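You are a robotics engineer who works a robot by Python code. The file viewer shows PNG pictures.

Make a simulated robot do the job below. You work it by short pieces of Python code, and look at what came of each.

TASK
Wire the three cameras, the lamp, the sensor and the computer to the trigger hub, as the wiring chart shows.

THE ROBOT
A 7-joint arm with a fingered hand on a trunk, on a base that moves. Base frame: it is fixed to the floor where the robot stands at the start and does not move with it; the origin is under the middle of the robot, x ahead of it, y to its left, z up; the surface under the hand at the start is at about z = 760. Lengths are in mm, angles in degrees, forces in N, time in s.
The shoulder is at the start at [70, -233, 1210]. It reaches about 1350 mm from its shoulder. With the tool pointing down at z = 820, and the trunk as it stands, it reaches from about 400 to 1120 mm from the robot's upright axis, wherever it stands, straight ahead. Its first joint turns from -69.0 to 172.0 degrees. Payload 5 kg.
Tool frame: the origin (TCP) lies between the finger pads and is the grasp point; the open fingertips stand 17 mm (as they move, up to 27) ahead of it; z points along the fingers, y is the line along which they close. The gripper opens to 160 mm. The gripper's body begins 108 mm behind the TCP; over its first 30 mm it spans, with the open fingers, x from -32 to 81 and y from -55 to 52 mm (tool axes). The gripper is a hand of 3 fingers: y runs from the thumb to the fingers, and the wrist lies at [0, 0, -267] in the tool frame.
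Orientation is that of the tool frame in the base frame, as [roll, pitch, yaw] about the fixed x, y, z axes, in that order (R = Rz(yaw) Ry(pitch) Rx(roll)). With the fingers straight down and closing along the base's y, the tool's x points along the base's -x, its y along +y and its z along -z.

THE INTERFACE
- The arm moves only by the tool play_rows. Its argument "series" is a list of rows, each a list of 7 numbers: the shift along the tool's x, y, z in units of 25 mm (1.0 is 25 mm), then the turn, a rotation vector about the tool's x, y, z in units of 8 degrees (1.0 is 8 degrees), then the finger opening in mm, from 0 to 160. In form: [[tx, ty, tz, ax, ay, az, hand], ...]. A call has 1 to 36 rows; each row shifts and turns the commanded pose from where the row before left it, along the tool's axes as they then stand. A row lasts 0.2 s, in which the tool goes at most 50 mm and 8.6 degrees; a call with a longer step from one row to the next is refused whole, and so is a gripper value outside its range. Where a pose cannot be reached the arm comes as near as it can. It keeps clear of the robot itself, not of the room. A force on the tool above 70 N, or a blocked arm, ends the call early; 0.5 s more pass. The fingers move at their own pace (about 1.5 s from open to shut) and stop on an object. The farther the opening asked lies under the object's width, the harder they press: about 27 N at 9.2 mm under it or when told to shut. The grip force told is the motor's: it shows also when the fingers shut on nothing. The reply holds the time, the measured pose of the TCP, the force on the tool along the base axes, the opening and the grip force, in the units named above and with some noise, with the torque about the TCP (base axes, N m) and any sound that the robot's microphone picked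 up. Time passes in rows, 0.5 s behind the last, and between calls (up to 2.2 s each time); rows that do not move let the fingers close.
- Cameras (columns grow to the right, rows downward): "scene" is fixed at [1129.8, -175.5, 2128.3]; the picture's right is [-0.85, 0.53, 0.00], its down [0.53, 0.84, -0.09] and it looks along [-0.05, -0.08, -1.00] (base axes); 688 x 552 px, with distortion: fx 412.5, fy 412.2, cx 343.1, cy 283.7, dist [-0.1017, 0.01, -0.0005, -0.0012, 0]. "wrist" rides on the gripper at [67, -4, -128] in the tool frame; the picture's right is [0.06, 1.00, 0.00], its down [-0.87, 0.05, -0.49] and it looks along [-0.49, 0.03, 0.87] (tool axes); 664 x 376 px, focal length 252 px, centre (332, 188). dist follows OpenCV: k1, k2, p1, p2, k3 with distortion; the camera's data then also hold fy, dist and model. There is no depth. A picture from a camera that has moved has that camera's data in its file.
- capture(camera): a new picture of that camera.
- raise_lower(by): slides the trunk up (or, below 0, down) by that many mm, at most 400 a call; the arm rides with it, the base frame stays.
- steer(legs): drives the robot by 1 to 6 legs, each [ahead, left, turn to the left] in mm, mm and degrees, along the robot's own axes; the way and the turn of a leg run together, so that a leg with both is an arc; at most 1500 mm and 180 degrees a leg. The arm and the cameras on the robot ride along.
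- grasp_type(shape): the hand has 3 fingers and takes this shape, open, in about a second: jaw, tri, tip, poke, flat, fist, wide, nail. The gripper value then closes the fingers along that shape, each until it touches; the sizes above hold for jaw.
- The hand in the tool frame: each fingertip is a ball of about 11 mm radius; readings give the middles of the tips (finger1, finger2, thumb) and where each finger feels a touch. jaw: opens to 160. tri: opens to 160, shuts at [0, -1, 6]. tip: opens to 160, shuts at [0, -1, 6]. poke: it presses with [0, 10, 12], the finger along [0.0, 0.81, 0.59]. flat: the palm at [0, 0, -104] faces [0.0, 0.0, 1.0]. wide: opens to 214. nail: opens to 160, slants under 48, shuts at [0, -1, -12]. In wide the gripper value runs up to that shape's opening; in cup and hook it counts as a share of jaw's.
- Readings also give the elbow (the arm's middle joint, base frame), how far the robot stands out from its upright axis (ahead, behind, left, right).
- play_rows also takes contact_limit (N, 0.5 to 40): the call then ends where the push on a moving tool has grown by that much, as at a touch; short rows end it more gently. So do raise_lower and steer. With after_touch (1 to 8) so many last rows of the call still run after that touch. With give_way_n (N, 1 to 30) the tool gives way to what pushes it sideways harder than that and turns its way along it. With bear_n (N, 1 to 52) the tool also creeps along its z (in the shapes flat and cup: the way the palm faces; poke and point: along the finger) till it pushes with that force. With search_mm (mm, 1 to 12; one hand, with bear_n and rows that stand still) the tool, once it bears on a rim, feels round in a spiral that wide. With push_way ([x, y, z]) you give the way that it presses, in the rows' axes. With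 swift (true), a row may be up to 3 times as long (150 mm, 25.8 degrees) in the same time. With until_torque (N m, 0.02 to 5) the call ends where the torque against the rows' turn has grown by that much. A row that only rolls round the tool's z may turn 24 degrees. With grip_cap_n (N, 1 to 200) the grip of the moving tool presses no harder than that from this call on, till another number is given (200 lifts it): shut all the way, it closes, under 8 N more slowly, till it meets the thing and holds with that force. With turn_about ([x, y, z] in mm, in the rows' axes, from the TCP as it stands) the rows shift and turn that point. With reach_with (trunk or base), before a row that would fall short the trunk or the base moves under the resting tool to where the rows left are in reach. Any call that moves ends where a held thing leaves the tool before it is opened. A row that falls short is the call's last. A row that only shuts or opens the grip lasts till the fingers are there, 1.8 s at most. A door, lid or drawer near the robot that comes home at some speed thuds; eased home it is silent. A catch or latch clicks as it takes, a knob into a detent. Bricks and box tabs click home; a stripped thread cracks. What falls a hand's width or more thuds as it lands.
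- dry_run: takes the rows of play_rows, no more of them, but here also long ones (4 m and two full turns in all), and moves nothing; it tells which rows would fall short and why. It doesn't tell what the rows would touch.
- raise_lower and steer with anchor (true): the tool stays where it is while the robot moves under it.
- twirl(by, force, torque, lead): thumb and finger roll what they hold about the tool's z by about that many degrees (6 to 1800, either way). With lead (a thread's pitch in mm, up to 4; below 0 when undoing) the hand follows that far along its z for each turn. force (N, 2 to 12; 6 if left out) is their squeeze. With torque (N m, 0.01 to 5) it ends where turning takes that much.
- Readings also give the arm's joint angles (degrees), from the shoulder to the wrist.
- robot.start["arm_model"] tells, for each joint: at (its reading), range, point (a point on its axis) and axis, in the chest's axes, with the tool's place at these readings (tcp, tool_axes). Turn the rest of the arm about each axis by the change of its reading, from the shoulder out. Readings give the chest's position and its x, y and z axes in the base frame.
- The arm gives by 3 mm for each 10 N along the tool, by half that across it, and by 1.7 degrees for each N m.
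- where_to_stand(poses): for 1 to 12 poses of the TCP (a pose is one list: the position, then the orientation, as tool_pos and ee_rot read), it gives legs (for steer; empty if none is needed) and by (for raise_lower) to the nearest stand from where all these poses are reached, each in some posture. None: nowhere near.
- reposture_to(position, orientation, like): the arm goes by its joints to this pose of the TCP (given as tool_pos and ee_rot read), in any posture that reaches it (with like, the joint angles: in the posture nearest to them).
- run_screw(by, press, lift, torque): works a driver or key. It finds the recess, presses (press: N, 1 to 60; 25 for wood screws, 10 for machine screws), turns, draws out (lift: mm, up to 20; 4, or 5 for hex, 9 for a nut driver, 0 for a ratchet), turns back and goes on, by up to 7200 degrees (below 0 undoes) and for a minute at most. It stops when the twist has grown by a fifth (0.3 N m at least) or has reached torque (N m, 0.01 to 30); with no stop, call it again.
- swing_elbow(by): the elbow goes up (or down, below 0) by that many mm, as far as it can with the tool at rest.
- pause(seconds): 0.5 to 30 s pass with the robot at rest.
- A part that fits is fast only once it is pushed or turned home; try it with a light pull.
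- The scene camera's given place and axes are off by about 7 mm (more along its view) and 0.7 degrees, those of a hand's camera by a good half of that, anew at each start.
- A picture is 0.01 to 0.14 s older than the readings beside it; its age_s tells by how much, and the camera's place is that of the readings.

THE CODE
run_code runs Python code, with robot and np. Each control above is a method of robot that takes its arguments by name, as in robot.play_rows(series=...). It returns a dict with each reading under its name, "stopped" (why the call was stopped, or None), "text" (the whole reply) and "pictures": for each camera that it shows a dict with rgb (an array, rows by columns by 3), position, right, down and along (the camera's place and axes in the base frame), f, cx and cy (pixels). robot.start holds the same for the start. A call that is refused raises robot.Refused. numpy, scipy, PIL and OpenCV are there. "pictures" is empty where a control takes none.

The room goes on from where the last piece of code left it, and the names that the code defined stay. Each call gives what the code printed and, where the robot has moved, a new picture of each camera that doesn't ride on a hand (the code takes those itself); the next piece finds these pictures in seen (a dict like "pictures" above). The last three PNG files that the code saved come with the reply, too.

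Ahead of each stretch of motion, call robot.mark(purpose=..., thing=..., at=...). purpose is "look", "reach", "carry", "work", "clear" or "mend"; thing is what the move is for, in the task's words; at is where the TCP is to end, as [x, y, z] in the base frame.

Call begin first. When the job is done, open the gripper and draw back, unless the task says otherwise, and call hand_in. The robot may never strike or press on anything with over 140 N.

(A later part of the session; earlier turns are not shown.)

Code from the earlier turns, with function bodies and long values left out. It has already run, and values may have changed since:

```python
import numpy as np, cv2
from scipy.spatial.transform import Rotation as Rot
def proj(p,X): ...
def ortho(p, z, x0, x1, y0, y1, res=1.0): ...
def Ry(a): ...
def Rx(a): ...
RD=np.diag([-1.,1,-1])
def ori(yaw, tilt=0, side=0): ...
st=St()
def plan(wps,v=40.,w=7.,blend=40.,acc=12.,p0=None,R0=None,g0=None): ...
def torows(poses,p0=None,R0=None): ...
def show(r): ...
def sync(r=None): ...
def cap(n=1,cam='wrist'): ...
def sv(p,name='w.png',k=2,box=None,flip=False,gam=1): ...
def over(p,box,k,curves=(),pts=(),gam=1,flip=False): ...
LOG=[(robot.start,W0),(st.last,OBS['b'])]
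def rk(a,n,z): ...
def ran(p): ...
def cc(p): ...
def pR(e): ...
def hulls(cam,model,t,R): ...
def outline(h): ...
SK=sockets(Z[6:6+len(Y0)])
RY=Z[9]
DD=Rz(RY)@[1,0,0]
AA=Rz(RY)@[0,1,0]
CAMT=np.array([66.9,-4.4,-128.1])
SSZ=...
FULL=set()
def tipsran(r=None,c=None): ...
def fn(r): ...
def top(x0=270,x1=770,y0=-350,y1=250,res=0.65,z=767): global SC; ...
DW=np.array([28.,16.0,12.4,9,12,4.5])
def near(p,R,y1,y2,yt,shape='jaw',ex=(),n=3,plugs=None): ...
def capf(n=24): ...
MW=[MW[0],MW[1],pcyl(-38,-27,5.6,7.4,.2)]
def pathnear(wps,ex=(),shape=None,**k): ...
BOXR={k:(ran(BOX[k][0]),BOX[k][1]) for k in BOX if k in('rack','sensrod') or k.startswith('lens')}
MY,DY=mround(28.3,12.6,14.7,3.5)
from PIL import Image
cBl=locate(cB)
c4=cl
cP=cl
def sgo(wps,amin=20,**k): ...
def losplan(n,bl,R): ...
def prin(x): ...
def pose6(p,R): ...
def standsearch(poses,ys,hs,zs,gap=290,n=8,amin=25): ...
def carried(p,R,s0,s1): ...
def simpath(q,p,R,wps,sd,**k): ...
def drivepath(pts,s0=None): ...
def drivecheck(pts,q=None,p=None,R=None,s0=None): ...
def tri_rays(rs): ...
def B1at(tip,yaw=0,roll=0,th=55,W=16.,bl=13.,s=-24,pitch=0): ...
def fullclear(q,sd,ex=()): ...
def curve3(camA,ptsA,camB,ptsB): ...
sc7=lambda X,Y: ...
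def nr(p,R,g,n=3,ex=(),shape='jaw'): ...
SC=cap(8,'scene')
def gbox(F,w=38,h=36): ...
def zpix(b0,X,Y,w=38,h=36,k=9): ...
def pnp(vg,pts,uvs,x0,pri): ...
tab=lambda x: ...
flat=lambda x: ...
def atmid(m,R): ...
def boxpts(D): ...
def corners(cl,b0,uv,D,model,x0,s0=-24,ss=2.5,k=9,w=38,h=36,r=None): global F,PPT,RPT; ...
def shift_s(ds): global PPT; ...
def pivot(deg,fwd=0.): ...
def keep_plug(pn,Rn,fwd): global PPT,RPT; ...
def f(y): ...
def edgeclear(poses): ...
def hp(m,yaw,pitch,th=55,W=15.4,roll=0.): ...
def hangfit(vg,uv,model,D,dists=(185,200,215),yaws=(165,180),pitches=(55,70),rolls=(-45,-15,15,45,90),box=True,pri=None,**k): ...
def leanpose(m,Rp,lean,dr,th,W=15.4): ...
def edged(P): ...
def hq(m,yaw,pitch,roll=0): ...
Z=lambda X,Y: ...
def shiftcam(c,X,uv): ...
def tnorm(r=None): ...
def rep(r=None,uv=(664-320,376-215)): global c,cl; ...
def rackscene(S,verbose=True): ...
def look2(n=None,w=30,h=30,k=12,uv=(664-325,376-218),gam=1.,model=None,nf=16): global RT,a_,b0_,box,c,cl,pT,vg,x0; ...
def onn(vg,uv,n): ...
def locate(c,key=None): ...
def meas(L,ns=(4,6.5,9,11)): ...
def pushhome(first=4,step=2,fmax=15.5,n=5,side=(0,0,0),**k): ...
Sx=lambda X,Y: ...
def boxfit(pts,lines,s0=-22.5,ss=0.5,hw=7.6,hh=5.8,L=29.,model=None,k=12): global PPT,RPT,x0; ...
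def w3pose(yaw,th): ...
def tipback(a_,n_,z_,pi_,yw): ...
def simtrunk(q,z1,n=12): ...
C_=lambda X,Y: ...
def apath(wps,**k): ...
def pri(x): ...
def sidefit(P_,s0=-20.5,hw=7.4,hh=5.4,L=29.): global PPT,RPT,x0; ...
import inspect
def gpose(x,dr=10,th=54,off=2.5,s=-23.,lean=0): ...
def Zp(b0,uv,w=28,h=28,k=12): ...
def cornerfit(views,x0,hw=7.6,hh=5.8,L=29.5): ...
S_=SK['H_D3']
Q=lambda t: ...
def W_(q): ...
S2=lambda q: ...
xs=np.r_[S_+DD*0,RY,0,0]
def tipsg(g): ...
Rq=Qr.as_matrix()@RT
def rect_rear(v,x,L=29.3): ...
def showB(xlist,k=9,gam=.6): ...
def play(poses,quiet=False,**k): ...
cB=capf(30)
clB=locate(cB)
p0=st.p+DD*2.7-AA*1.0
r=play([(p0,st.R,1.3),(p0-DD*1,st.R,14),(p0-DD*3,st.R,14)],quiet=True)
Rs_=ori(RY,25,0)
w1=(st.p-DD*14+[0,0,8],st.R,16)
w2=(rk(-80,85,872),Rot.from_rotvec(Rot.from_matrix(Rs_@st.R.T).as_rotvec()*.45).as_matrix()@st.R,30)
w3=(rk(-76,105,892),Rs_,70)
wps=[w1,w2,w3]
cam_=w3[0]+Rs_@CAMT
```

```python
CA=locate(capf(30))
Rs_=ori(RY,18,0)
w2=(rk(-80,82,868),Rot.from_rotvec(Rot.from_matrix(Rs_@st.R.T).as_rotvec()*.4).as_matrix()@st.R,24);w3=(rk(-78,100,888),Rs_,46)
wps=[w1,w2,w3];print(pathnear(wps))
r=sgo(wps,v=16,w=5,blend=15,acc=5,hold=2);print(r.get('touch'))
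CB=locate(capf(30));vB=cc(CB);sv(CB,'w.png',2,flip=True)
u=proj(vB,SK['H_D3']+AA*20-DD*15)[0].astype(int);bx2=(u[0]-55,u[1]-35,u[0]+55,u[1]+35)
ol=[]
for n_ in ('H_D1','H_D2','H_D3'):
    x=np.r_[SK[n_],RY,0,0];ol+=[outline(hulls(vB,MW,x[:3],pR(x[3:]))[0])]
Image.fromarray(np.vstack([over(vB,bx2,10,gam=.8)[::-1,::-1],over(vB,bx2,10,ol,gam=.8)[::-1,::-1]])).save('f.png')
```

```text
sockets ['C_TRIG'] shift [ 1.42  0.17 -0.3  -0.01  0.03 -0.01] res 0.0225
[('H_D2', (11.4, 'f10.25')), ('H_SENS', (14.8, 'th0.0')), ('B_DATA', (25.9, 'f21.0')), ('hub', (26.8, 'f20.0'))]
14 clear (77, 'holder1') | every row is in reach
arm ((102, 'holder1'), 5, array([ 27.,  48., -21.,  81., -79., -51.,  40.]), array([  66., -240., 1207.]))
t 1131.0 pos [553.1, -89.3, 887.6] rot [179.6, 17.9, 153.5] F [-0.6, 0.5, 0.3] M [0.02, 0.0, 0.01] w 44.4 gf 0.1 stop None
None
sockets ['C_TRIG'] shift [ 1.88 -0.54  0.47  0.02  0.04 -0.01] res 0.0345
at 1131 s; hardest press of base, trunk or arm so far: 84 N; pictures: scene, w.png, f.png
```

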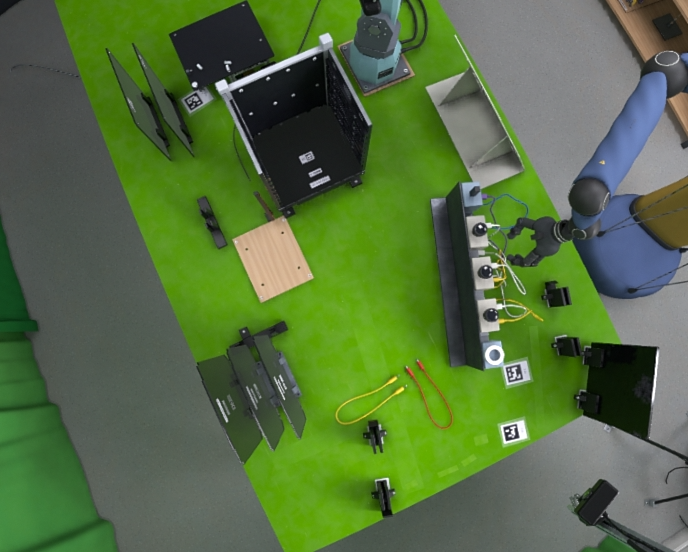

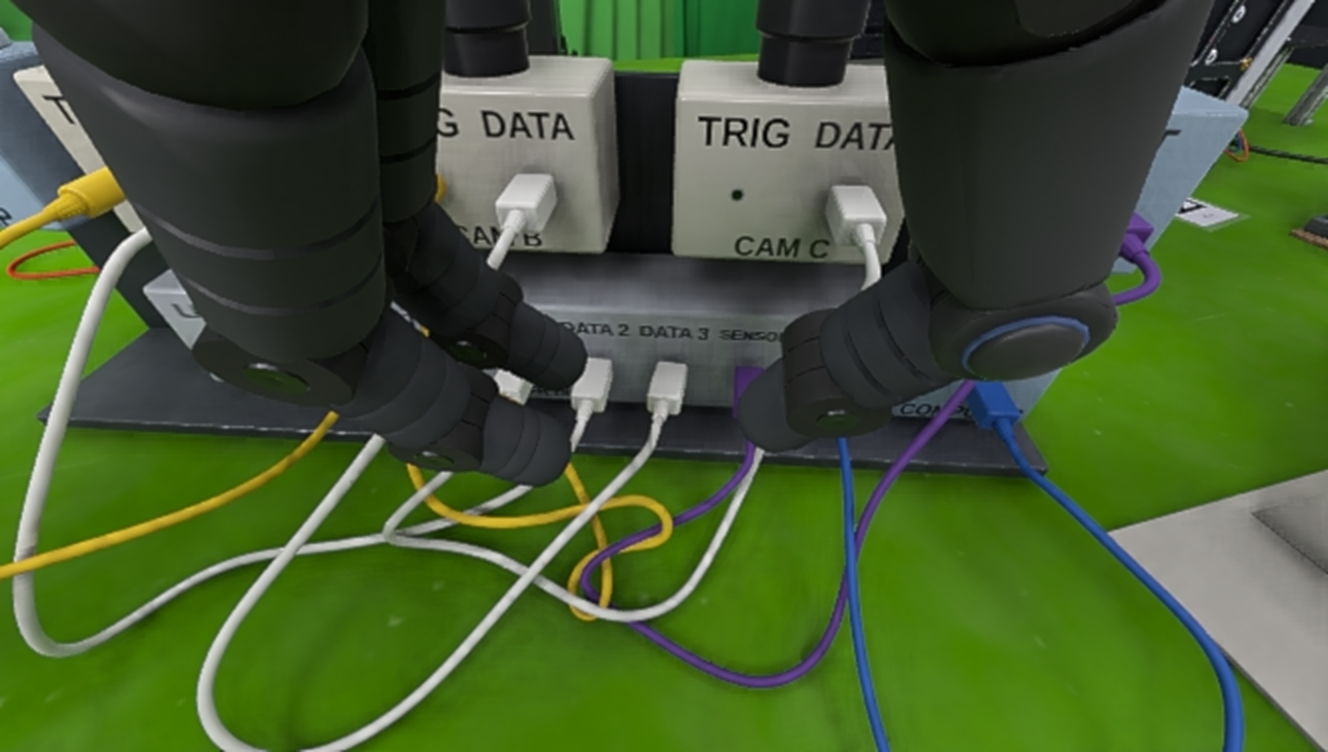

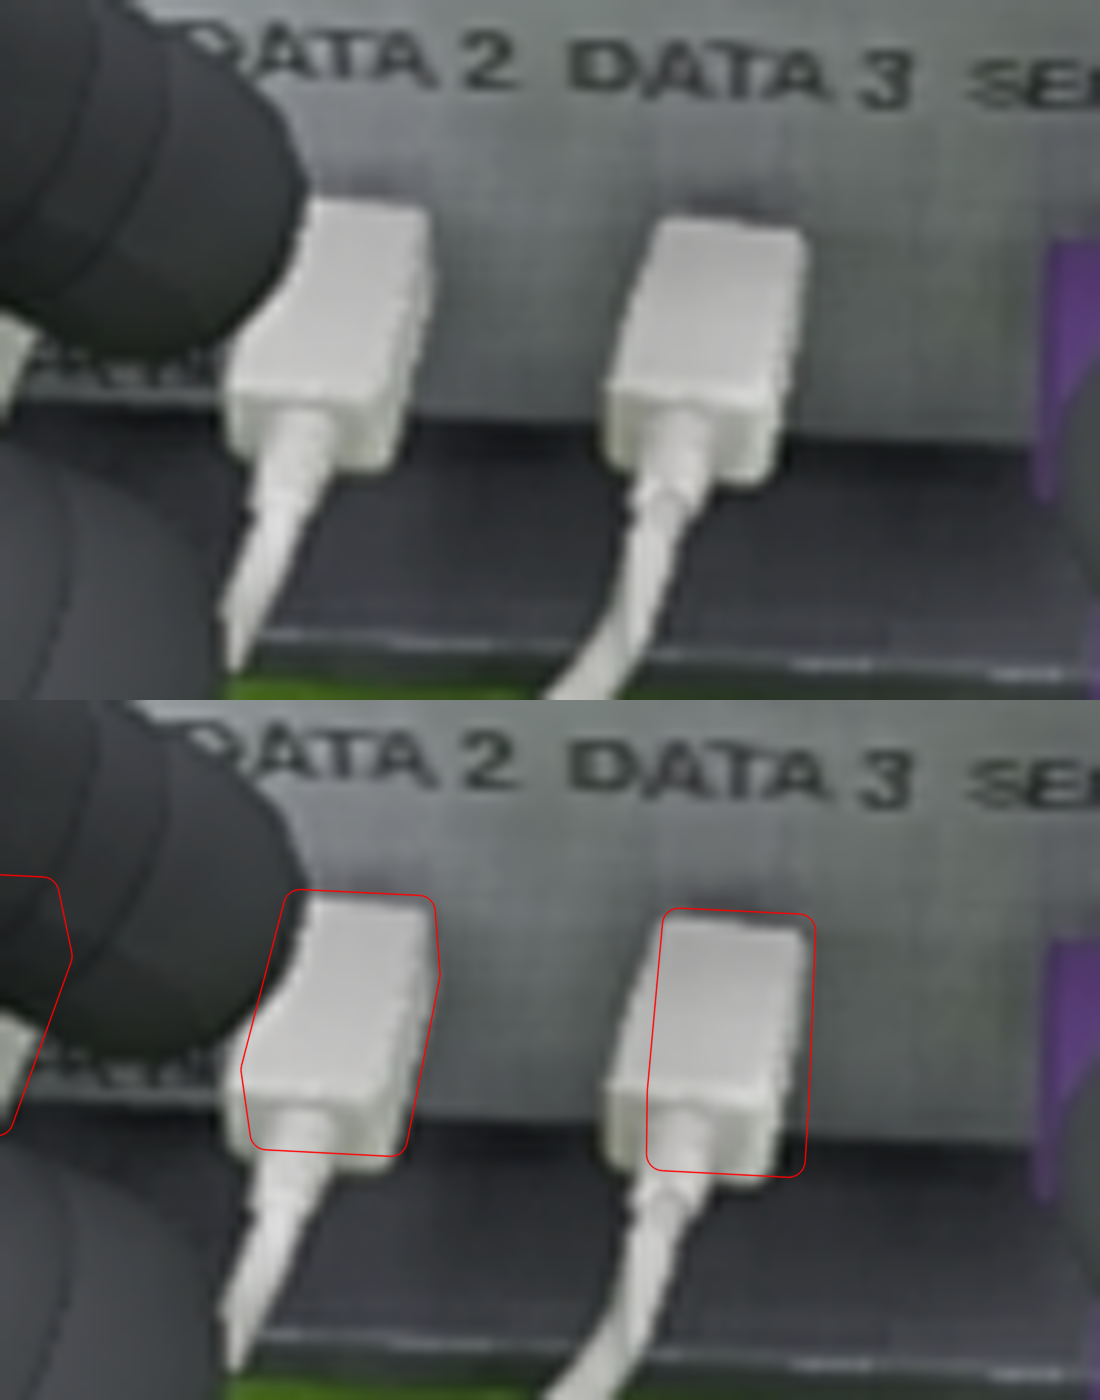

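```python
robot.mark(purpose='mend',thing='white plug in HUB DATA 3: square it and press it home',at=(S_-DD*45).tolist())
t4=np.array([[15.4,11.8,6.0],[-15,11.8,6.2],[0.4,-12.8,4.5]]);mg=(t4[0]+t4[2])/2;ug=(t4[0]-t4[2])/np.linalg.norm(t4[0]-t4[2])
Rq3=Rot.align_vectors([AA],[Rq@ug])[0].as_matrix()@Rq
off=AA*0.4+DD*0.5+np.array([0,0,-0.6])
pq=S_-DD*47+AA*2.5-Rq3@mg
print(near(S_-DD*36-AA*1-Rq3@mg,Rq3,*t4[:,1],shape='jaw',n=3))
wps=[(rk(-79,80,866),Rot.from_rotvec(Rot.from_matrix(Rq3@st.R.T).as_rotvec()*.65).as_matrix()@st.R,22),(pq-off-DD*4+[0,0,16],Rq3,15),(pq-off,Rq3,15)]
print(pathnear(wps))
r=sgo(wps,v=16,w=5,blend=12,acc=4,hold=1);print(r.get('touch'))
def lookB():
    global cB,clB,vB,bx2
    cB=capf(30);clB=locate(cB);vB=cc(clB);print((tipsran(c=clB)-ran(S_)).round(1).tolist(),st.last['fingertips'])
    bx2=(664-375,376-265,664-265,376-165);showB([np.r_[SK['H_D2'],RY,0,0],xs],k=7)
lookB()
```

```text
[(4.9, 'H_SENS', 'th0.5'), (5.6, 'H_D2', 'f10.5'), (11.4, 'hub', 'f20.0')]
[('H_D2', (6.2, 'f10.25')), ('H_SENS', (10.4, 'th0.0')), ('hub', (21.3, 'f2nail')), ('B_DATA', (24.9, 'f21.25'))]
14 clear (89, 'holder1') | every row is in reach
arm ((118, 'holder1'), 6, array([ 17.,  53., -48.,  85.,  16., -53.,  22.]), array([  -5., -286., 1197.]))
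t 1134.5 pos [598.1, -116.1, 819.9] rot [139.9, 44.1, 106.7] F [-0.9, 0.6, 0.6] M [-0.02, 0.02, 0.0] w 16.6 gf 0.1 stop None
None
sockets ['C_TRIG', 'H_T1'] shift [ 1.65  0.74 -0.1  -0.01  0.03  0.01] res 0.0195
[[22.2, 43.1, 3.6], [6.7, 29.3, 24.8], [-17.1, 46.8, -2.2]] [[15.0, 17.6, 6.7], [-14.6, 17.7, 5.7], [0.3, -19.4, 4.7]]
at 1134 s; hardest press of base, trunk or arm so far: 84 N; pictures: scene, f.png
```

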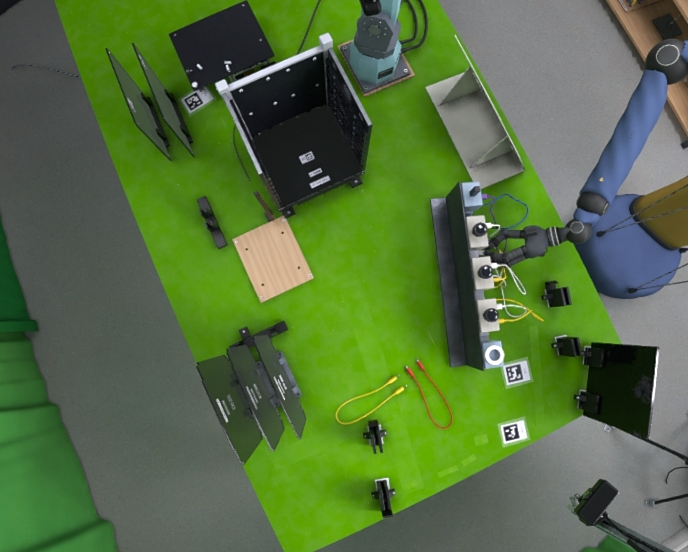

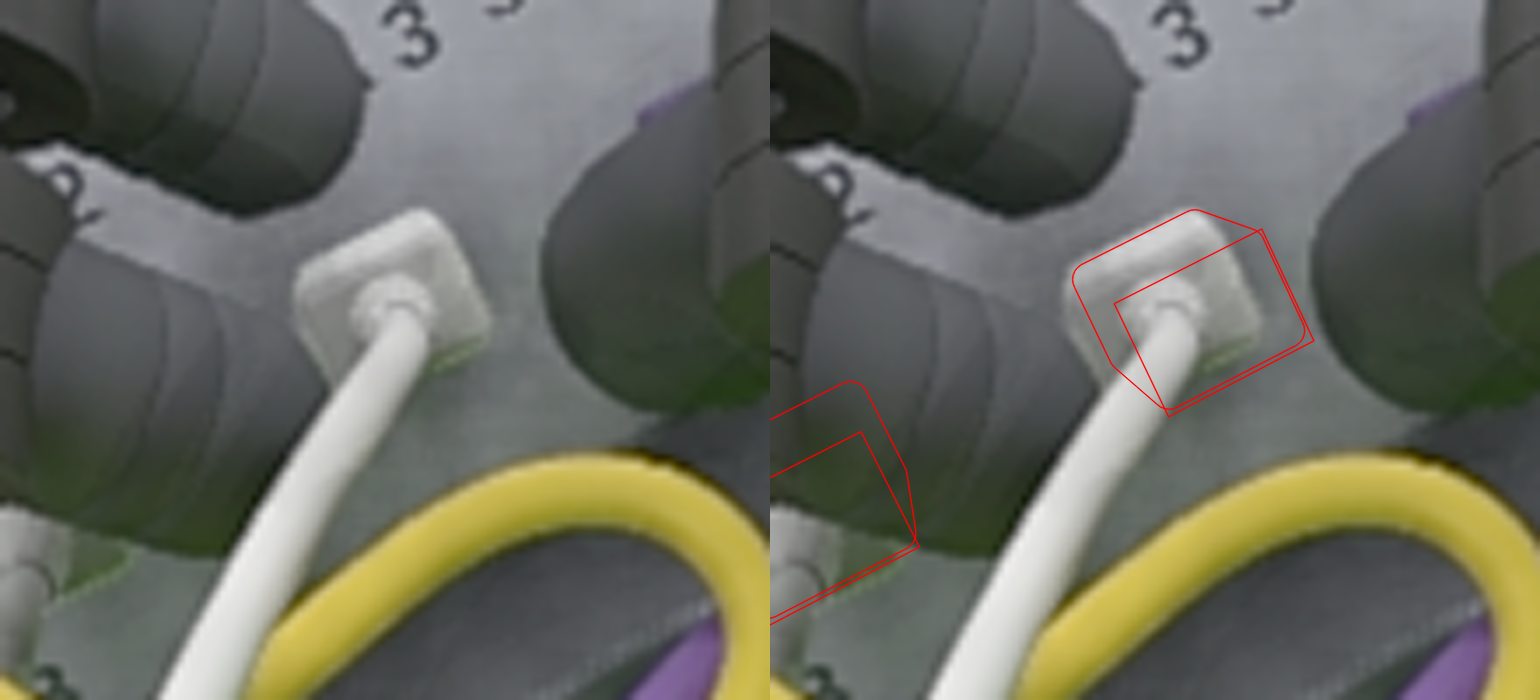

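```python
p1=st.p+DD*3.5-AA*1+[0,0,-0.5];p2=p1-AA*3.5+DD*1.0
r=play([(st.p+DD*2,st.R,3.6),(p1,st.R,3.6),((p1+p2)/2,st.R,3.6),(p2,st.R,3.6),(p2,st.R,3.6),(p2,st.R,3.6)],quiet=True);print(fn(r),r['finger_force'],tnorm(r))
lookB()
```

```text
[ 0.63  0.68 -0.33] 0.1 [[-9.5, -2.9, -0.4], None, None]
sockets ['C_TRIG'] shift [ 1.26 -0.75  0.11  0.02  0.02 -0.01] res 0.0195
[[13.9, 41.3, 2.1], [-2.3, 26.3, 22.3], [-16.4, 41.3, 1.3]] [[15.0, 13.0, 5.9], [-14.9, 12.4, 6.4], [-0.3, -13.1, 4.6]]
at 1136 s; hardest press of base, trunk or arm so far: 84 N; pictures: scene, f.png
```

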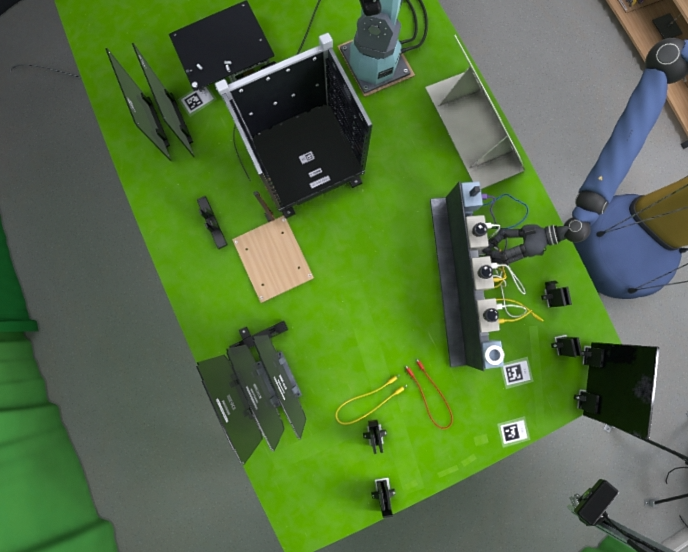

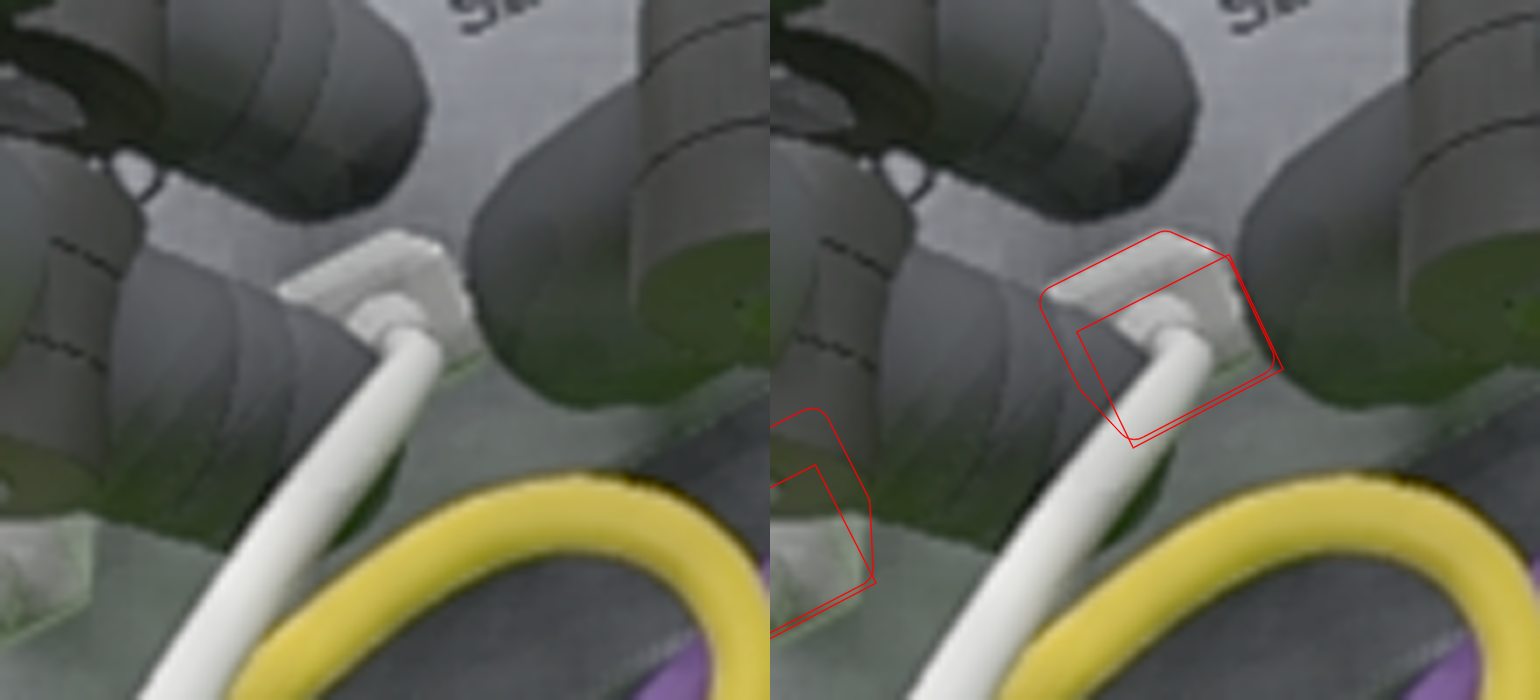

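```python
r=pushhome(5,2.5,fmax=16.5,n=6,side=np.array([0,0,-1.8])+AA*0.6)
lookB()
```

```text
t 1137.3 F [0.5 2.4 0.2] gf 0.1 mid [-1.  37.2 -1. ] f2 [-1.2 21.9 20.1] [[-5.4, -6.9, -0.6], None, None] None None
t 1138.4 F [1.2 5.1 0.2] gf 0.0 mid [-1.  35.6 -1.3] f2 [-1.3 20.2 19.9] [[-5.4, -7.6, -0.2], None, [9.1, -6.8, 0.1]] None None
t 1139.5 F [ 2.   9.6 -0.1] gf 0.1 mid [-0.9 35.8 -1.8] f2 [-1.1 20.4 19.3] [[-6.2, -7.4, -0.2], None, [8.8, -6.6, -1.0]] None None
HEARD 1140.5 snap
t 1140.5 F [ 1.8 10.4 -0.5] gf 0.1 mid [-0.6 32.7 -2. ] f2 [-1.1 17.5 19.2] [[-5.0, -7.9, 0.3], None, [8.7, -5.5, -0.4]] snap None
sockets ['C_TRIG'] shift [ 0.21 -0.3   0.11  0.01  0.   -0.  ] res 0.0045
[[14.1, 33.1, -1.6], [-1.1, 17.5, 19.2], [-15.4, 32.2, -2.5]] [[15.2, 11.9, 5.9], [-14.9, 12.4, 6.4], [0.0, -13.4, 5.4]]
at 1141 s; hardest press of base, trunk or arm so far: 84 N; pictures: scene, f.png
```

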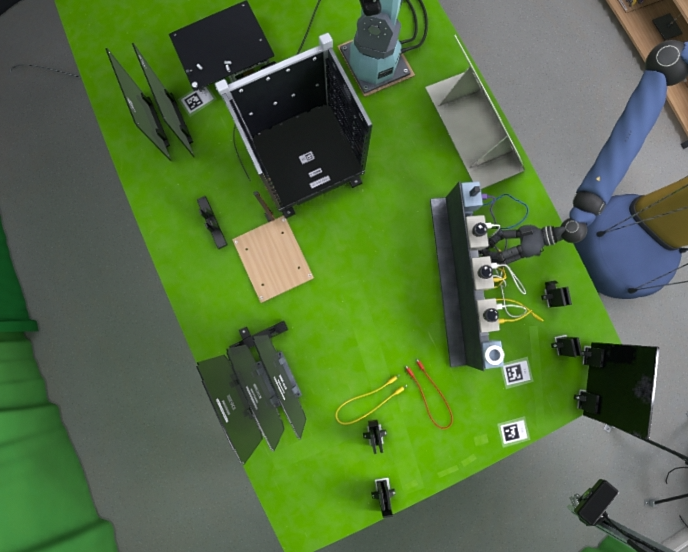

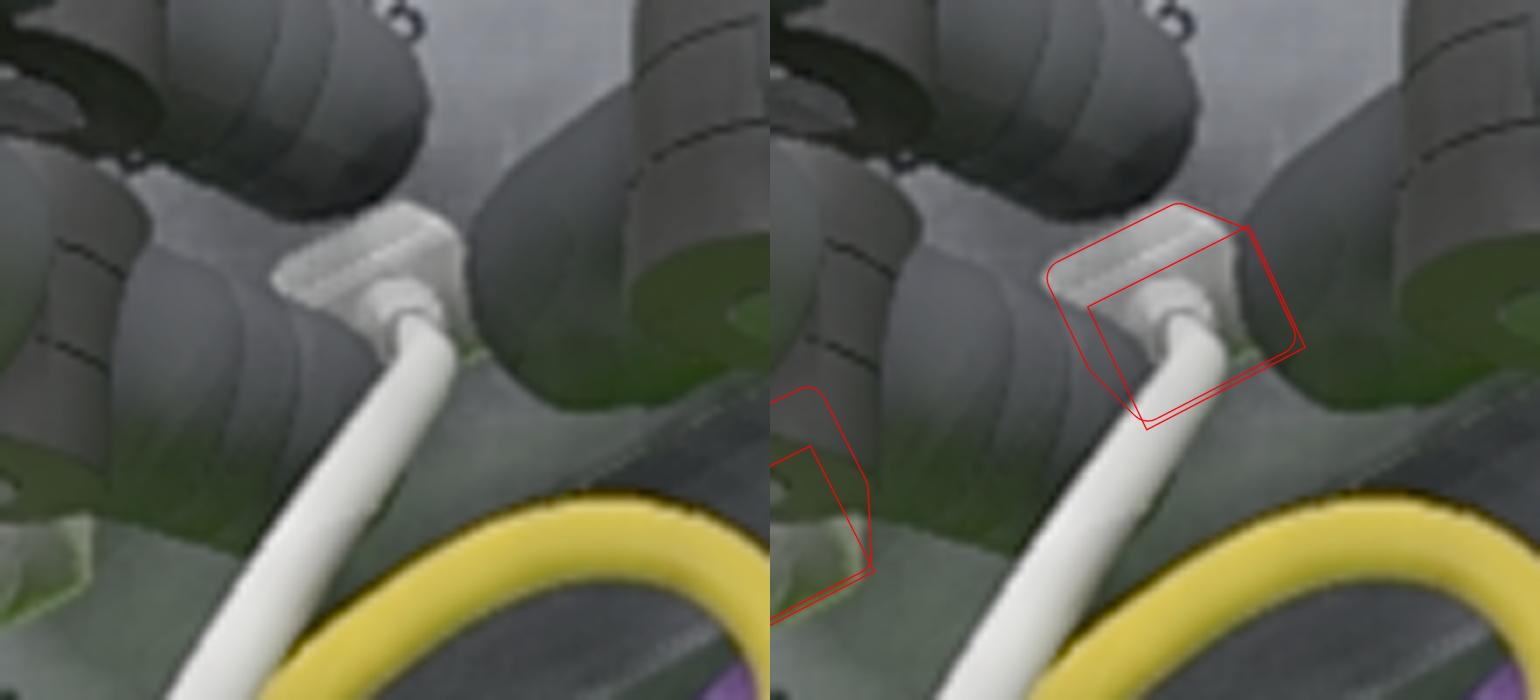

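```python
FULL.add('H_D3')
robot.mark(purpose='clear',thing='white plug in HUB DATA 3',at=rk(-78,100,888).tolist())
p0=st.p-DD*9+[0,0,1]
r=play([(st.p-DD*4,st.R,3.6),(p0,st.R,3.6)],quiet=True)
w1=(st.p-DD*10+[0,0,8],st.R,16)
w2=(rk(-80,82,868),Rot.from_rotvec(Rot.from_matrix(Rs_@st.R.T).as_rotvec()*.4).as_matrix()@st.R,24);w3=(rk(-78,100,888),Rs_,46)
wps=[w1,w2,w3]
ps=plan(wps,v=16,w=5,blend=15,acc=5);ps=[(p,R,max(g,15)) for p,R,g in ps];print(apath(wps))
r=play(ps+[ps[-1]]);print(r.get('touch'))
CB2=locate(capf(30));vB=cc(CB2)
u=proj(vB,SK['H_D3']+AA*20-DD*15)[0].astype(int);bx2=(u[0]-55,u[1]-35,u[0]+55,u[1]+35)
ol=[]
for n_ in ('H_D1','H_D2','H_D3'):
    x=np.r_[SK[n_],RY,0,0];ol+=[outline(hulls(vB,MW,x[:3],pR(x[3:]))[0])]
Image.fromarray(np.vstack([over(vB,bx2,10,gam=.8)[::-1,::-1],over(vB,bx2,10,ol,gam=.8)[::-1,::-1]])).save('f.png')
print(DY,DW)
```

```text
((121, 'holder1'), 5, array([ 27.,  48., -21.,  81., -79., -51.,  41.]), array([  67., -243., 1208.]))
t 1144.5 pos [552.0, -88.6, 888.3] rot [179.7, 18.0, 153.6] F [0.0, 0.6, -0.1] M [0.02, 0.0, -0.02] w 44.6 gf 0.0 stop None
None
sockets ['C_TRIG'] shift [ 0.56 -0.35  0.21  0.01  0.01 -0.  ] res 0.0105
[28.3 12.6 12.6 14.7  3.5] [28.  16.  12.4  9.  12.   4.5]
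at 1145 s; hardest press of base, trunk or arm so far: 84 N; pictures: scene, f.png
```

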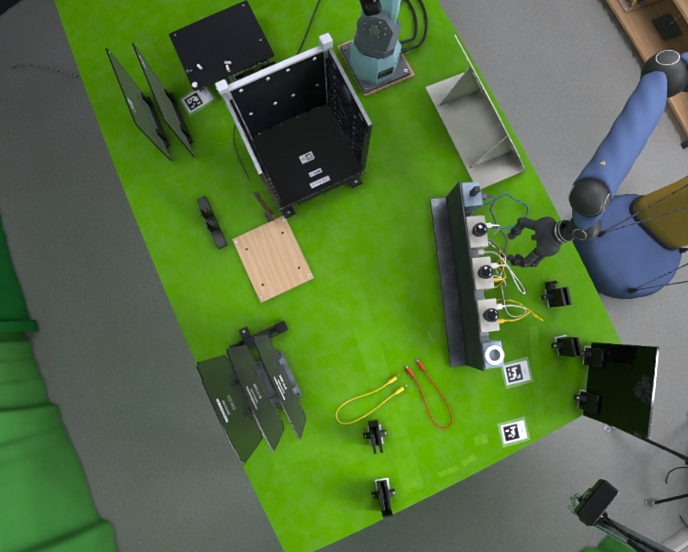

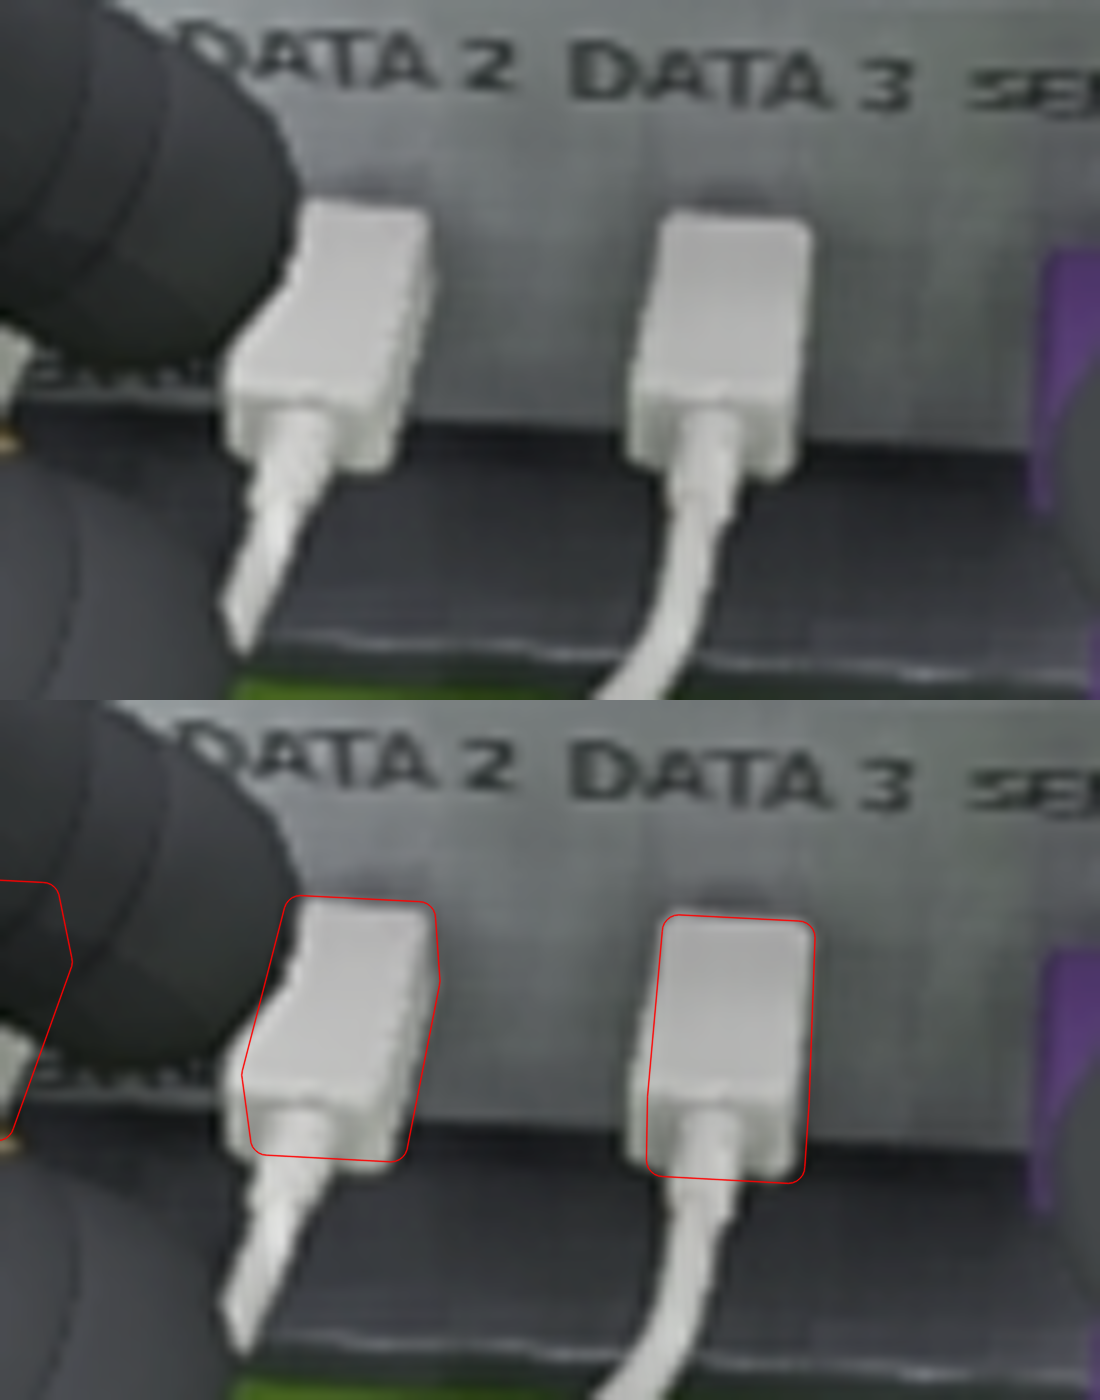

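```python
pics={k:v for k,v in globals().items() if isinstance(v,dict) and 'rgb' in v and 'position' in v and np.shape(v['rgb'])[0]==376}
for k,v in pics.items():
    o=ran(np.array(v['position']))-ran(SK['H_D2']);u=proj(v,SK['H_D2'])[0]
    if 0<u[0]<664 and 0<u[1]<376 and np.linalg.norm(o)<420: print(k,o.round(),u.round())
print('LOG')
for i,(r_,v) in enumerate(LOG):
    o=ran(np.array(v['position']))-ran(SK['H_D2']);u=proj(v,SK['H_D2'])[0]
    if 0<u[0]<664 and 0<u[1]<376 and np.linalg.norm(o)<420 and i%2==0: print(i,r_['time_s'],o.round(),u.round())
```

```text
c [-27. 161.  29.] [402. 133.]
cam [-218.  230.  117.] [255. 250.]
camd [-159.  195.  120.] [225. 351.]
c1 [-99. 176.  -2.] [597. 140.]
cg [-160.  205.   92.] [146. 373.]
vg [-27. 160.  31.] [402. 131.]
vl [-158.  195.  119.] [174. 332.]
cl [-26. 161.  29.] [400. 134.]
c_ [-122.  188.   49.] [497. 115.]
cl0 [ -6. 211.  45.] [355. 168.]
cB [-21. 174.  30.] [397. 145.]
cC [-15. 170.  53.] [351. 170.]
cj [111. 107.  36.] [477. 173.]
cn [-218.  234.  118.] [253. 250.]
cprev [-142.  207.  101.] [503. 212.]
vg0 [  1. 175.  49.] [351. 158.]
vgp [-112.  127.   73.] [508. 274.]
c0_ [205. 125. 211.] [181. 158.]
clB [-20. 174.  29.] [397. 146.]
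vB [-43. 200. 179.] [364. 194.]
cBl [ 17. 185. 200.] [260. 223.]
c2 [-88. 182.   0.] [588. 137.]
c3 [ 53.  91. 217.] [263. 155.]
c4 [ 54.  92. 217.] [262. 157.]
cP [-53. 191. 197.] [482. 216.]
c1l [-35. 182. 102.] [379. 343.]
c2l [-28. 163.  90.] [430. 332.]
clN [-207.  172.  166.] [530.  44.]
cl1 [-116.  179.    6.] [565. 146.]
v_ [-122.  187.   52.] [498. 112.]
CV [ 28. 300. 148.] [326. 134.]
CV2 [ 51. 168.  25.] [296. 195.]
CV1 [-35. 334. 177.] [356. 136.]
vv [-37. 333. 179.] [358. 135.]
CA [ -5. 181.  32.] [395. 144.]
CB [-43. 201. 178.] [362. 195.]
CB2 [-42. 202. 178.] [362. 196.]
LOG
2 23.6 [-218.  234.  118.] [253. 250.]
6 34.0 [-135.  228.  103.] [167. 373.]
8 40.0 [-160.  205.   92.] [146. 373.]
10 45.2 [-76. 120. 135.] [375. 248.]
12 61.1 [-24. 198.  17.] [386. 188.]
14 66.7 [ 30. 195.  10.] [354. 209.]
16 73.3 [  7. 231.  67.] [365. 146.]
24 96.9 [ 26. 214. 112.] [295. 302.]
28 118.8 [ -5. 210.  46.] [353. 168.]
30 122.3 [111. 107.  36.] [477. 173.]
32 124.8 [110. 112.  24.] [486. 192.]
34 132.9 [  4. 188.  46.] [348. 166.]
36 135.0 [  3. 176.  47.] [348. 160.]
38 140.2 [ 89. 153.   6.] [396. 194.]
40 144.0 [-26. 193.  48.] [346. 179.]
42 147.5 [-14. 173.  54.] [349. 172.]
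52 235.5 [-79. 146.  90.] [431. 261.]
54 252.0 [ 98. 196.  41.] [229. 280.]
56 270.4 [  3. 185.  45.] [341. 150.]
60 302.4 [193. 129. 217.] [174. 155.]
62 312.4 [195. 114. 218.] [171. 143.]
74 413.7 [151. 182. 183.] [172. 171.]
76 417.2 [178. 175. 145.] [188. 205.]
84 490.9 [-140.  231.   75.] [503.  66.]
86 498.2 [-161.  201.   12.] [547. 112.]
88 502.9 [ 93. 183.  46.] [267. 228.]
90 529.9 [-30. 161.  76.] [442. 354.]
92 532.7 [-29. 161.  91.] [432. 329.]
94 536.4 [ 53. 113. 218.] [264. 177.]
100 582.6 [-69. 179.  22.] [454. 118.]
102 605.0 [-164.  119.   82.] [600. 279.]
104 609.0 [-164.  114.   76.] [615. 282.]
110 633.2 [-126.  183.   -4.] [620. 105.]
120 746.9 [-92. 240.  56.] [465. 115.]
122 767.3 [-122.  188.   49.] [497. 115.]
at 1145 s; hardest press of base, trunk or arm so far: 84 N; pictures: none, as the robot has not moved
```

```python
def onface(v,a0,a1,z0,z1,k=12,n=0.):
    A,Z=np.meshgrid(np.linspace(a0,a1,int(abs(a1-a0)*k)),np.linspace(z1,z0,int((z1-z0)*k)))
    P=rk(0,n,0)+A[...,None]*AA+Z[...,None]*np.array([0,0,1.]);U=proj(v,P.reshape(-1,3)).reshape(A.shape+(2,)).astype(np.float32)
    im=cv2.remap(np.asarray(v.get('rgbf',v['rgb']),np.float32),U[...,0],U[...,1],cv2.INTER_CUBIC);im=(255*(np.clip(im,0,255)/255)**.8).astype(np.uint8).copy()
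    for z in (817.1,): im[int((z1-z)*k),::6]=(255,0,0)
    return im
ims=[onface(cc(v),-20,-100,803,842,k=8) for v in (cBl,c4,cP,LOG[94][1],CB,CB2)]
Image.fromarray(np.vstack([np.hstack(ims[0:2]),np.hstack(ims[2:4]),np.hstack(ims[4:6])])).save('f.png')
```

```text
at 1145 s; hardest press of base, trunk or arm so far: 84 N; pictures: f.png
```

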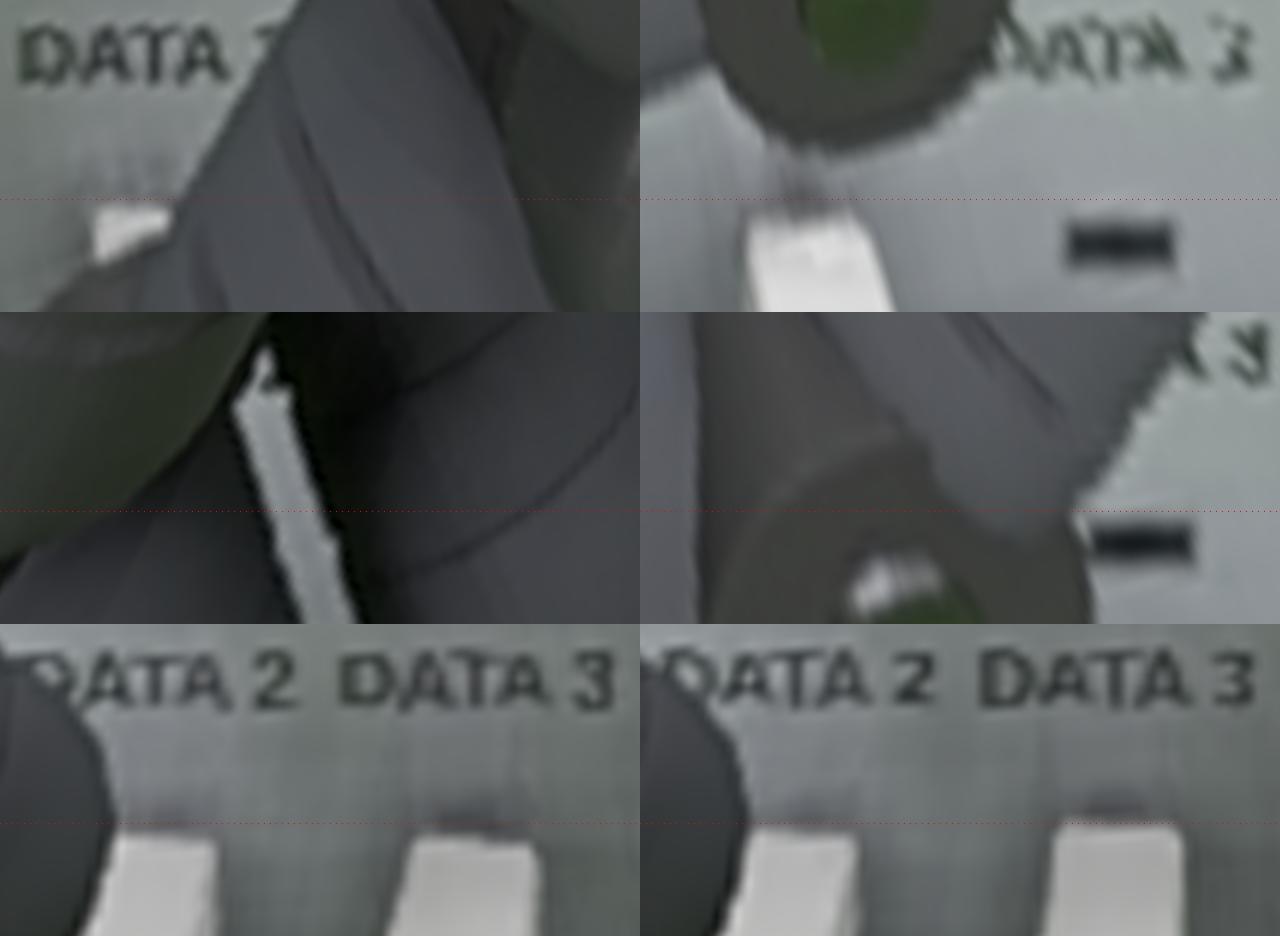

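```python
s=cap(12,'scene');SCn=dict(SC);SCn['rgb']=s['rgb']
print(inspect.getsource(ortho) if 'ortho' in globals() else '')
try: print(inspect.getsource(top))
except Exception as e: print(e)
```

```text
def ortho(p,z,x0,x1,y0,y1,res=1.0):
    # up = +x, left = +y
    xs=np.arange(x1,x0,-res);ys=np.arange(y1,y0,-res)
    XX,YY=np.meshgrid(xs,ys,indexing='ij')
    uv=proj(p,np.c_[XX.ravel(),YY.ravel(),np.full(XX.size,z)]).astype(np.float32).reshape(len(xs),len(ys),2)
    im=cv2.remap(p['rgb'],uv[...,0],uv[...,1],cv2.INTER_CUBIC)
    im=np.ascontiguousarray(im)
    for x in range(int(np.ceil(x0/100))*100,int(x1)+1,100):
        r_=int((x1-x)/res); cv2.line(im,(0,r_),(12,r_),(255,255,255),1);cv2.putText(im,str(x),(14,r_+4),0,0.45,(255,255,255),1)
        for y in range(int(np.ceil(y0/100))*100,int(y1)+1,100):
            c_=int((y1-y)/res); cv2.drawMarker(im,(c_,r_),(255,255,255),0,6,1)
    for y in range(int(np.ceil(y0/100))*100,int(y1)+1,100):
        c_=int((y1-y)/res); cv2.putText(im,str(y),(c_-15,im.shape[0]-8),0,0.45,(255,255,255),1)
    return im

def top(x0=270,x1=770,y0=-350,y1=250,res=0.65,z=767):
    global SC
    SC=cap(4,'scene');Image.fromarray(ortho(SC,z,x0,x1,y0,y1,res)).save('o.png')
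at 1145 s; hardest press of base, trunk or arm so far: 84 N; pictures: none, as the robot has not moved
```

```python
def mapxy(v,x0,x1,y0,y1,z,k=3,grid=50,gam=.8):
    X,Y=np.meshgrid(np.linspace(x1,x0,int((x1-x0)*k)),np.linspace(y1,y0,int((y1-y0)*k)),indexing='ij')
    U=proj(v,np.c_[X.ravel(),Y.ravel(),np.full(X.size,z)]).reshape(X.shape+(2,)).astype(np.float32)
    im=cv2.remap(np.asarray(v.get('rgbf',v['rgb']),np.float32),U[...,0],U[...,1],cv2.INTER_CUBIC);im=(255*(np.clip(im,0,255)/255)**gam).astype(np.uint8).copy()
    for x in range(int(np.ceil(x0/grid))*grid,int(x1),grid):
        i=int((x1-x)*k);im[min(i,len(im)-1),::5]=255;cv2.putText(im,str(x),(2,i-2),0,.45,(255,255,255),1)
    for y in range(int(np.ceil(y0/grid))*grid,int(y1),grid):
        j=int((y1-y)*k);im[::5,min(j,im.shape[1]-1)]=255;cv2.putText(im,str(y),(j+2,12),0,.45,(255,255,255),1)
    return im
Image.fromarray(mapxy(SCn,940,1340,-10,340,766,k=3)).save('s.png')
```

```text
at 1145 s; hardest press of base, trunk or arm so far: 84 N; pictures: s.png
```

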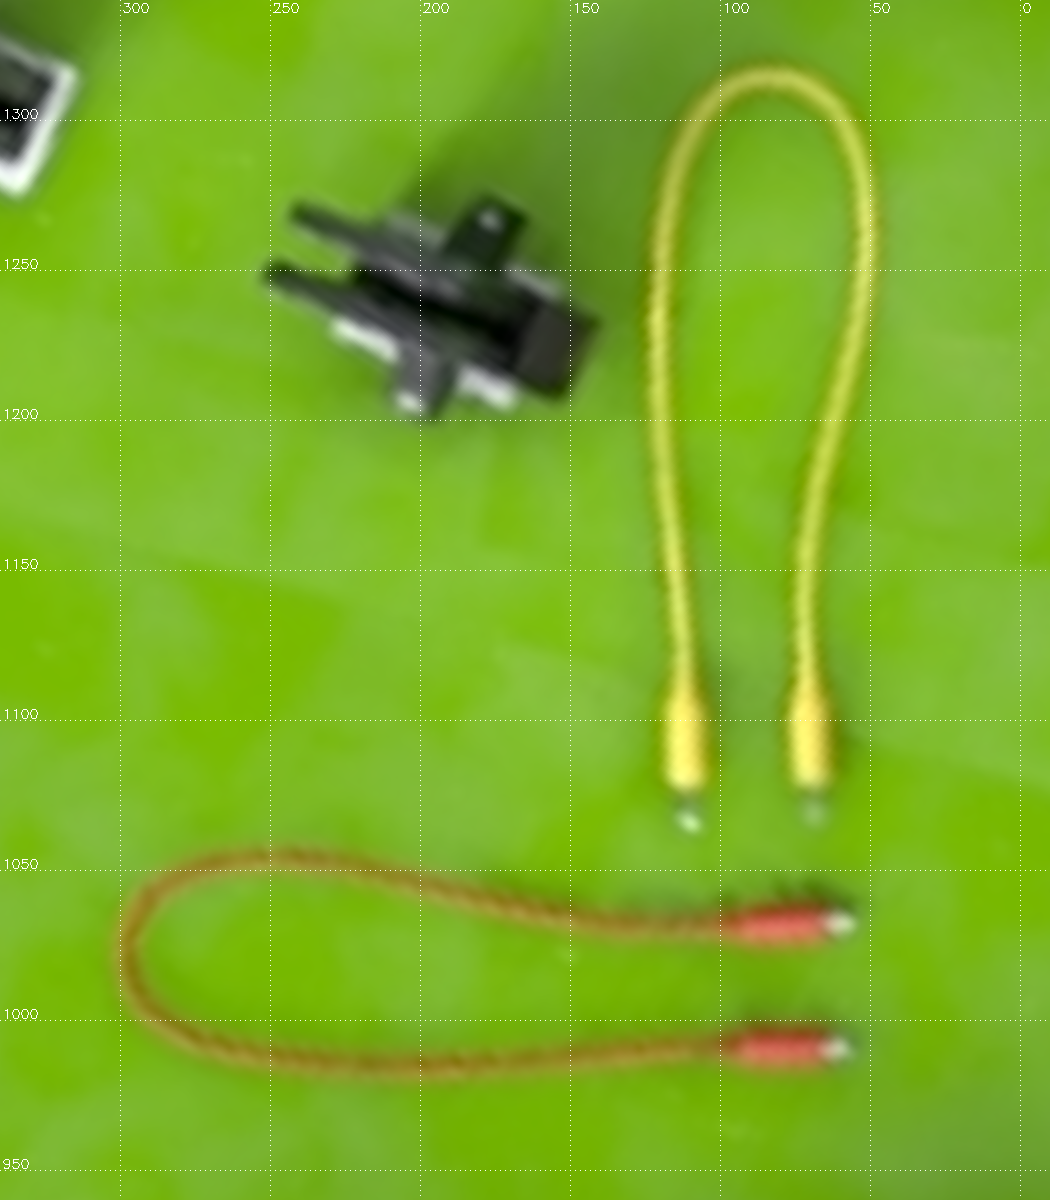

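```python
S_=SK['C_TRIG'];bl=14.7;print(ran(S_),SSZ['C_TRIG'],{k:(np.round(v,1).tolist() if not isinstance(v,(dict,)) else v) for k,v in list(BOXR.items())} if isinstance(BOXR,dict) else BOXR)
def nhand(tip,s=-20,roll=0,yaw=0,pitch=0,tilt=0,zc=-4.5):
    Rpl=pR([RY+yaw,pitch,0]);R=Rpl@Rx(roll)@Ry(-tilt)@RD
    return np.array(tip)+Rpl@[-bl+s,0,0]-R@[0,0,zc],R
for s_ in (-20,-24):
  for dep in (4,8):
    for ro in (0,-8,-15,-22,-30):
        p,R=nhand(S_+DD*dep,s_,ro);print(s_,dep,ro,[(d,k_,l) for d,k_,l in near(p,R,14,15.5,-16.5,shape='nail',n=3)])
```

```text
[-103.02    0.    906.49] (4.4,) {'rack': [[1.7, -34.6, 847.0], [32.0, 284.0, 88.0]], 'lens-124': [[-122.3, -31.2, 958.0], [20.0, 20.0, 20.0]], 'lens0': [[1.7, -30.6, 958.0], [20.0, 20.0, 20.0]], 'lens124': [[125.7, -30.1, 958.0], [20.0, 20.0, 20.0]], 'lens240': [[241.7, -29.6, 950.0], [19.0, 19.0, 16.0]], 'sensrod': [[-238.3, -31.6, 960.0], [8.0, 8.0, 27.0]]}
-20 4 0 [(-2.8, 'C_DATA', 'th0.75'), (4.2, 'tops', 'f21.5'), (18.5, 'B_DATA', 'f21.0')]
-20 4 -8 [(2.0, 'C_DATA', 'th0.5'), (4.1, 'tops', 'f21.75'), (11.8, 'B_DATA', 'f21.25')]
-20 4 -15 [(3.8, 'tops', 'f22.0'), (5.7, 'B_DATA', 'f21.5'), (5.9, 'C_DATA', 'th0.5')]
-20 4 -22 [(-1.5, 'B_DATA', 'f21.5'), (3.7, 'tops', 'f22.0'), (9.8, 'C_DATA', 'th0.5')]
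-20 4 -30 [(-8.4, 'B_DATA', 'f21.75'), (3.5, 'tops', 'f22.25'), (12.3, 'lens0', 'palm')]
-20 8 0 [(-3.2, 'C_DATA', 'th0.75'), (0.2, 'tops', 'f21.5'), (16.7, 'lens0', 'f22.0')]
-20 8 -8 [(0.1, 'tops', 'f21.75'), (1.8, 'C_DATA', 'th0.5'), (11.8, 'B_DATA', 'f21.25')]
-20 8 -15 [(-0.1, 'tops', 'f22.0'), (5.7, 'B_DATA', 'f21.5'), (5.7, 'C_DATA', 'th0.5')]
-20 8 -22 [(-1.5, 'B_DATA', 'f21.5'), (-0.3, 'tops', 'f22.0'), (9.6, 'C_DATA', 'th0.5')]
-20 8 -30 [(-8.4, 'B_DATA', 'f21.75'), (-0.6, 'tops', 'f22.25'), (9.0, 'lens0', 'palm')]
-24 4 0 [(-0.9, 'C_DATA', 'th0.75'), (8.2, 'tops', 'f21.5'), (18.5, 'B_DATA', 'f21.0')]
-24 4 -8 [(3.3, 'C_DATA', 'th0.5'), (8.0, 'tops', 'f21.75'), (11.8, 'B_DATA', 'f21.25')]
-24 4 -15 [(5.7, 'B_DATA', 'f21.5'), (6.9, 'C_DATA', 'th0.5'), (7.8, 'tops', 'f22.0')]
-24 4 -22 [(-1.5, 'B_DATA', 'f21.5'), (7.7, 'tops', 'f22.0'), (10.7, 'C_DATA', 'th0.5')]
-24 4 -30 [(-8.4, 'B_DATA', 'f21.75'), (7.4, 'tops', 'f22.25'), (14.9, 'C_DATA', 'th0.5')]
-24 8 0 [(-2.8, 'C_DATA', 'th0.75'), (4.2, 'tops', 'f21.5'), (18.5, 'B_DATA', 'f21.0')]
-24 8 -8 [(2.0, 'C_DATA', 'th0.5'), (4.1, 'tops', 'f21.75'), (11.8, 'B_DATA', 'f21.25')]
-24 8 -15 [(3.8, 'tops', 'f22.0'), (5.7, 'B_DATA', 'f21.5'), (5.9, 'C_DATA', 'th0.5')]
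-24 8 -22 [(-1.5, 'B_DATA', 'f21.5'), (3.7, 'tops', 'f22.0'), (9.8, 'C_DATA', 'th0.5')]
-24 8 -30 [(-8.4, 'B_DATA', 'f21.75'), (3.4, 'tops', 'f22.25'), (12.3, 'lens0', 'palm')]
at 1145 s; hardest press of base, trunk or arm so far: 84 N; pictures: none, as the robot has not moved
```

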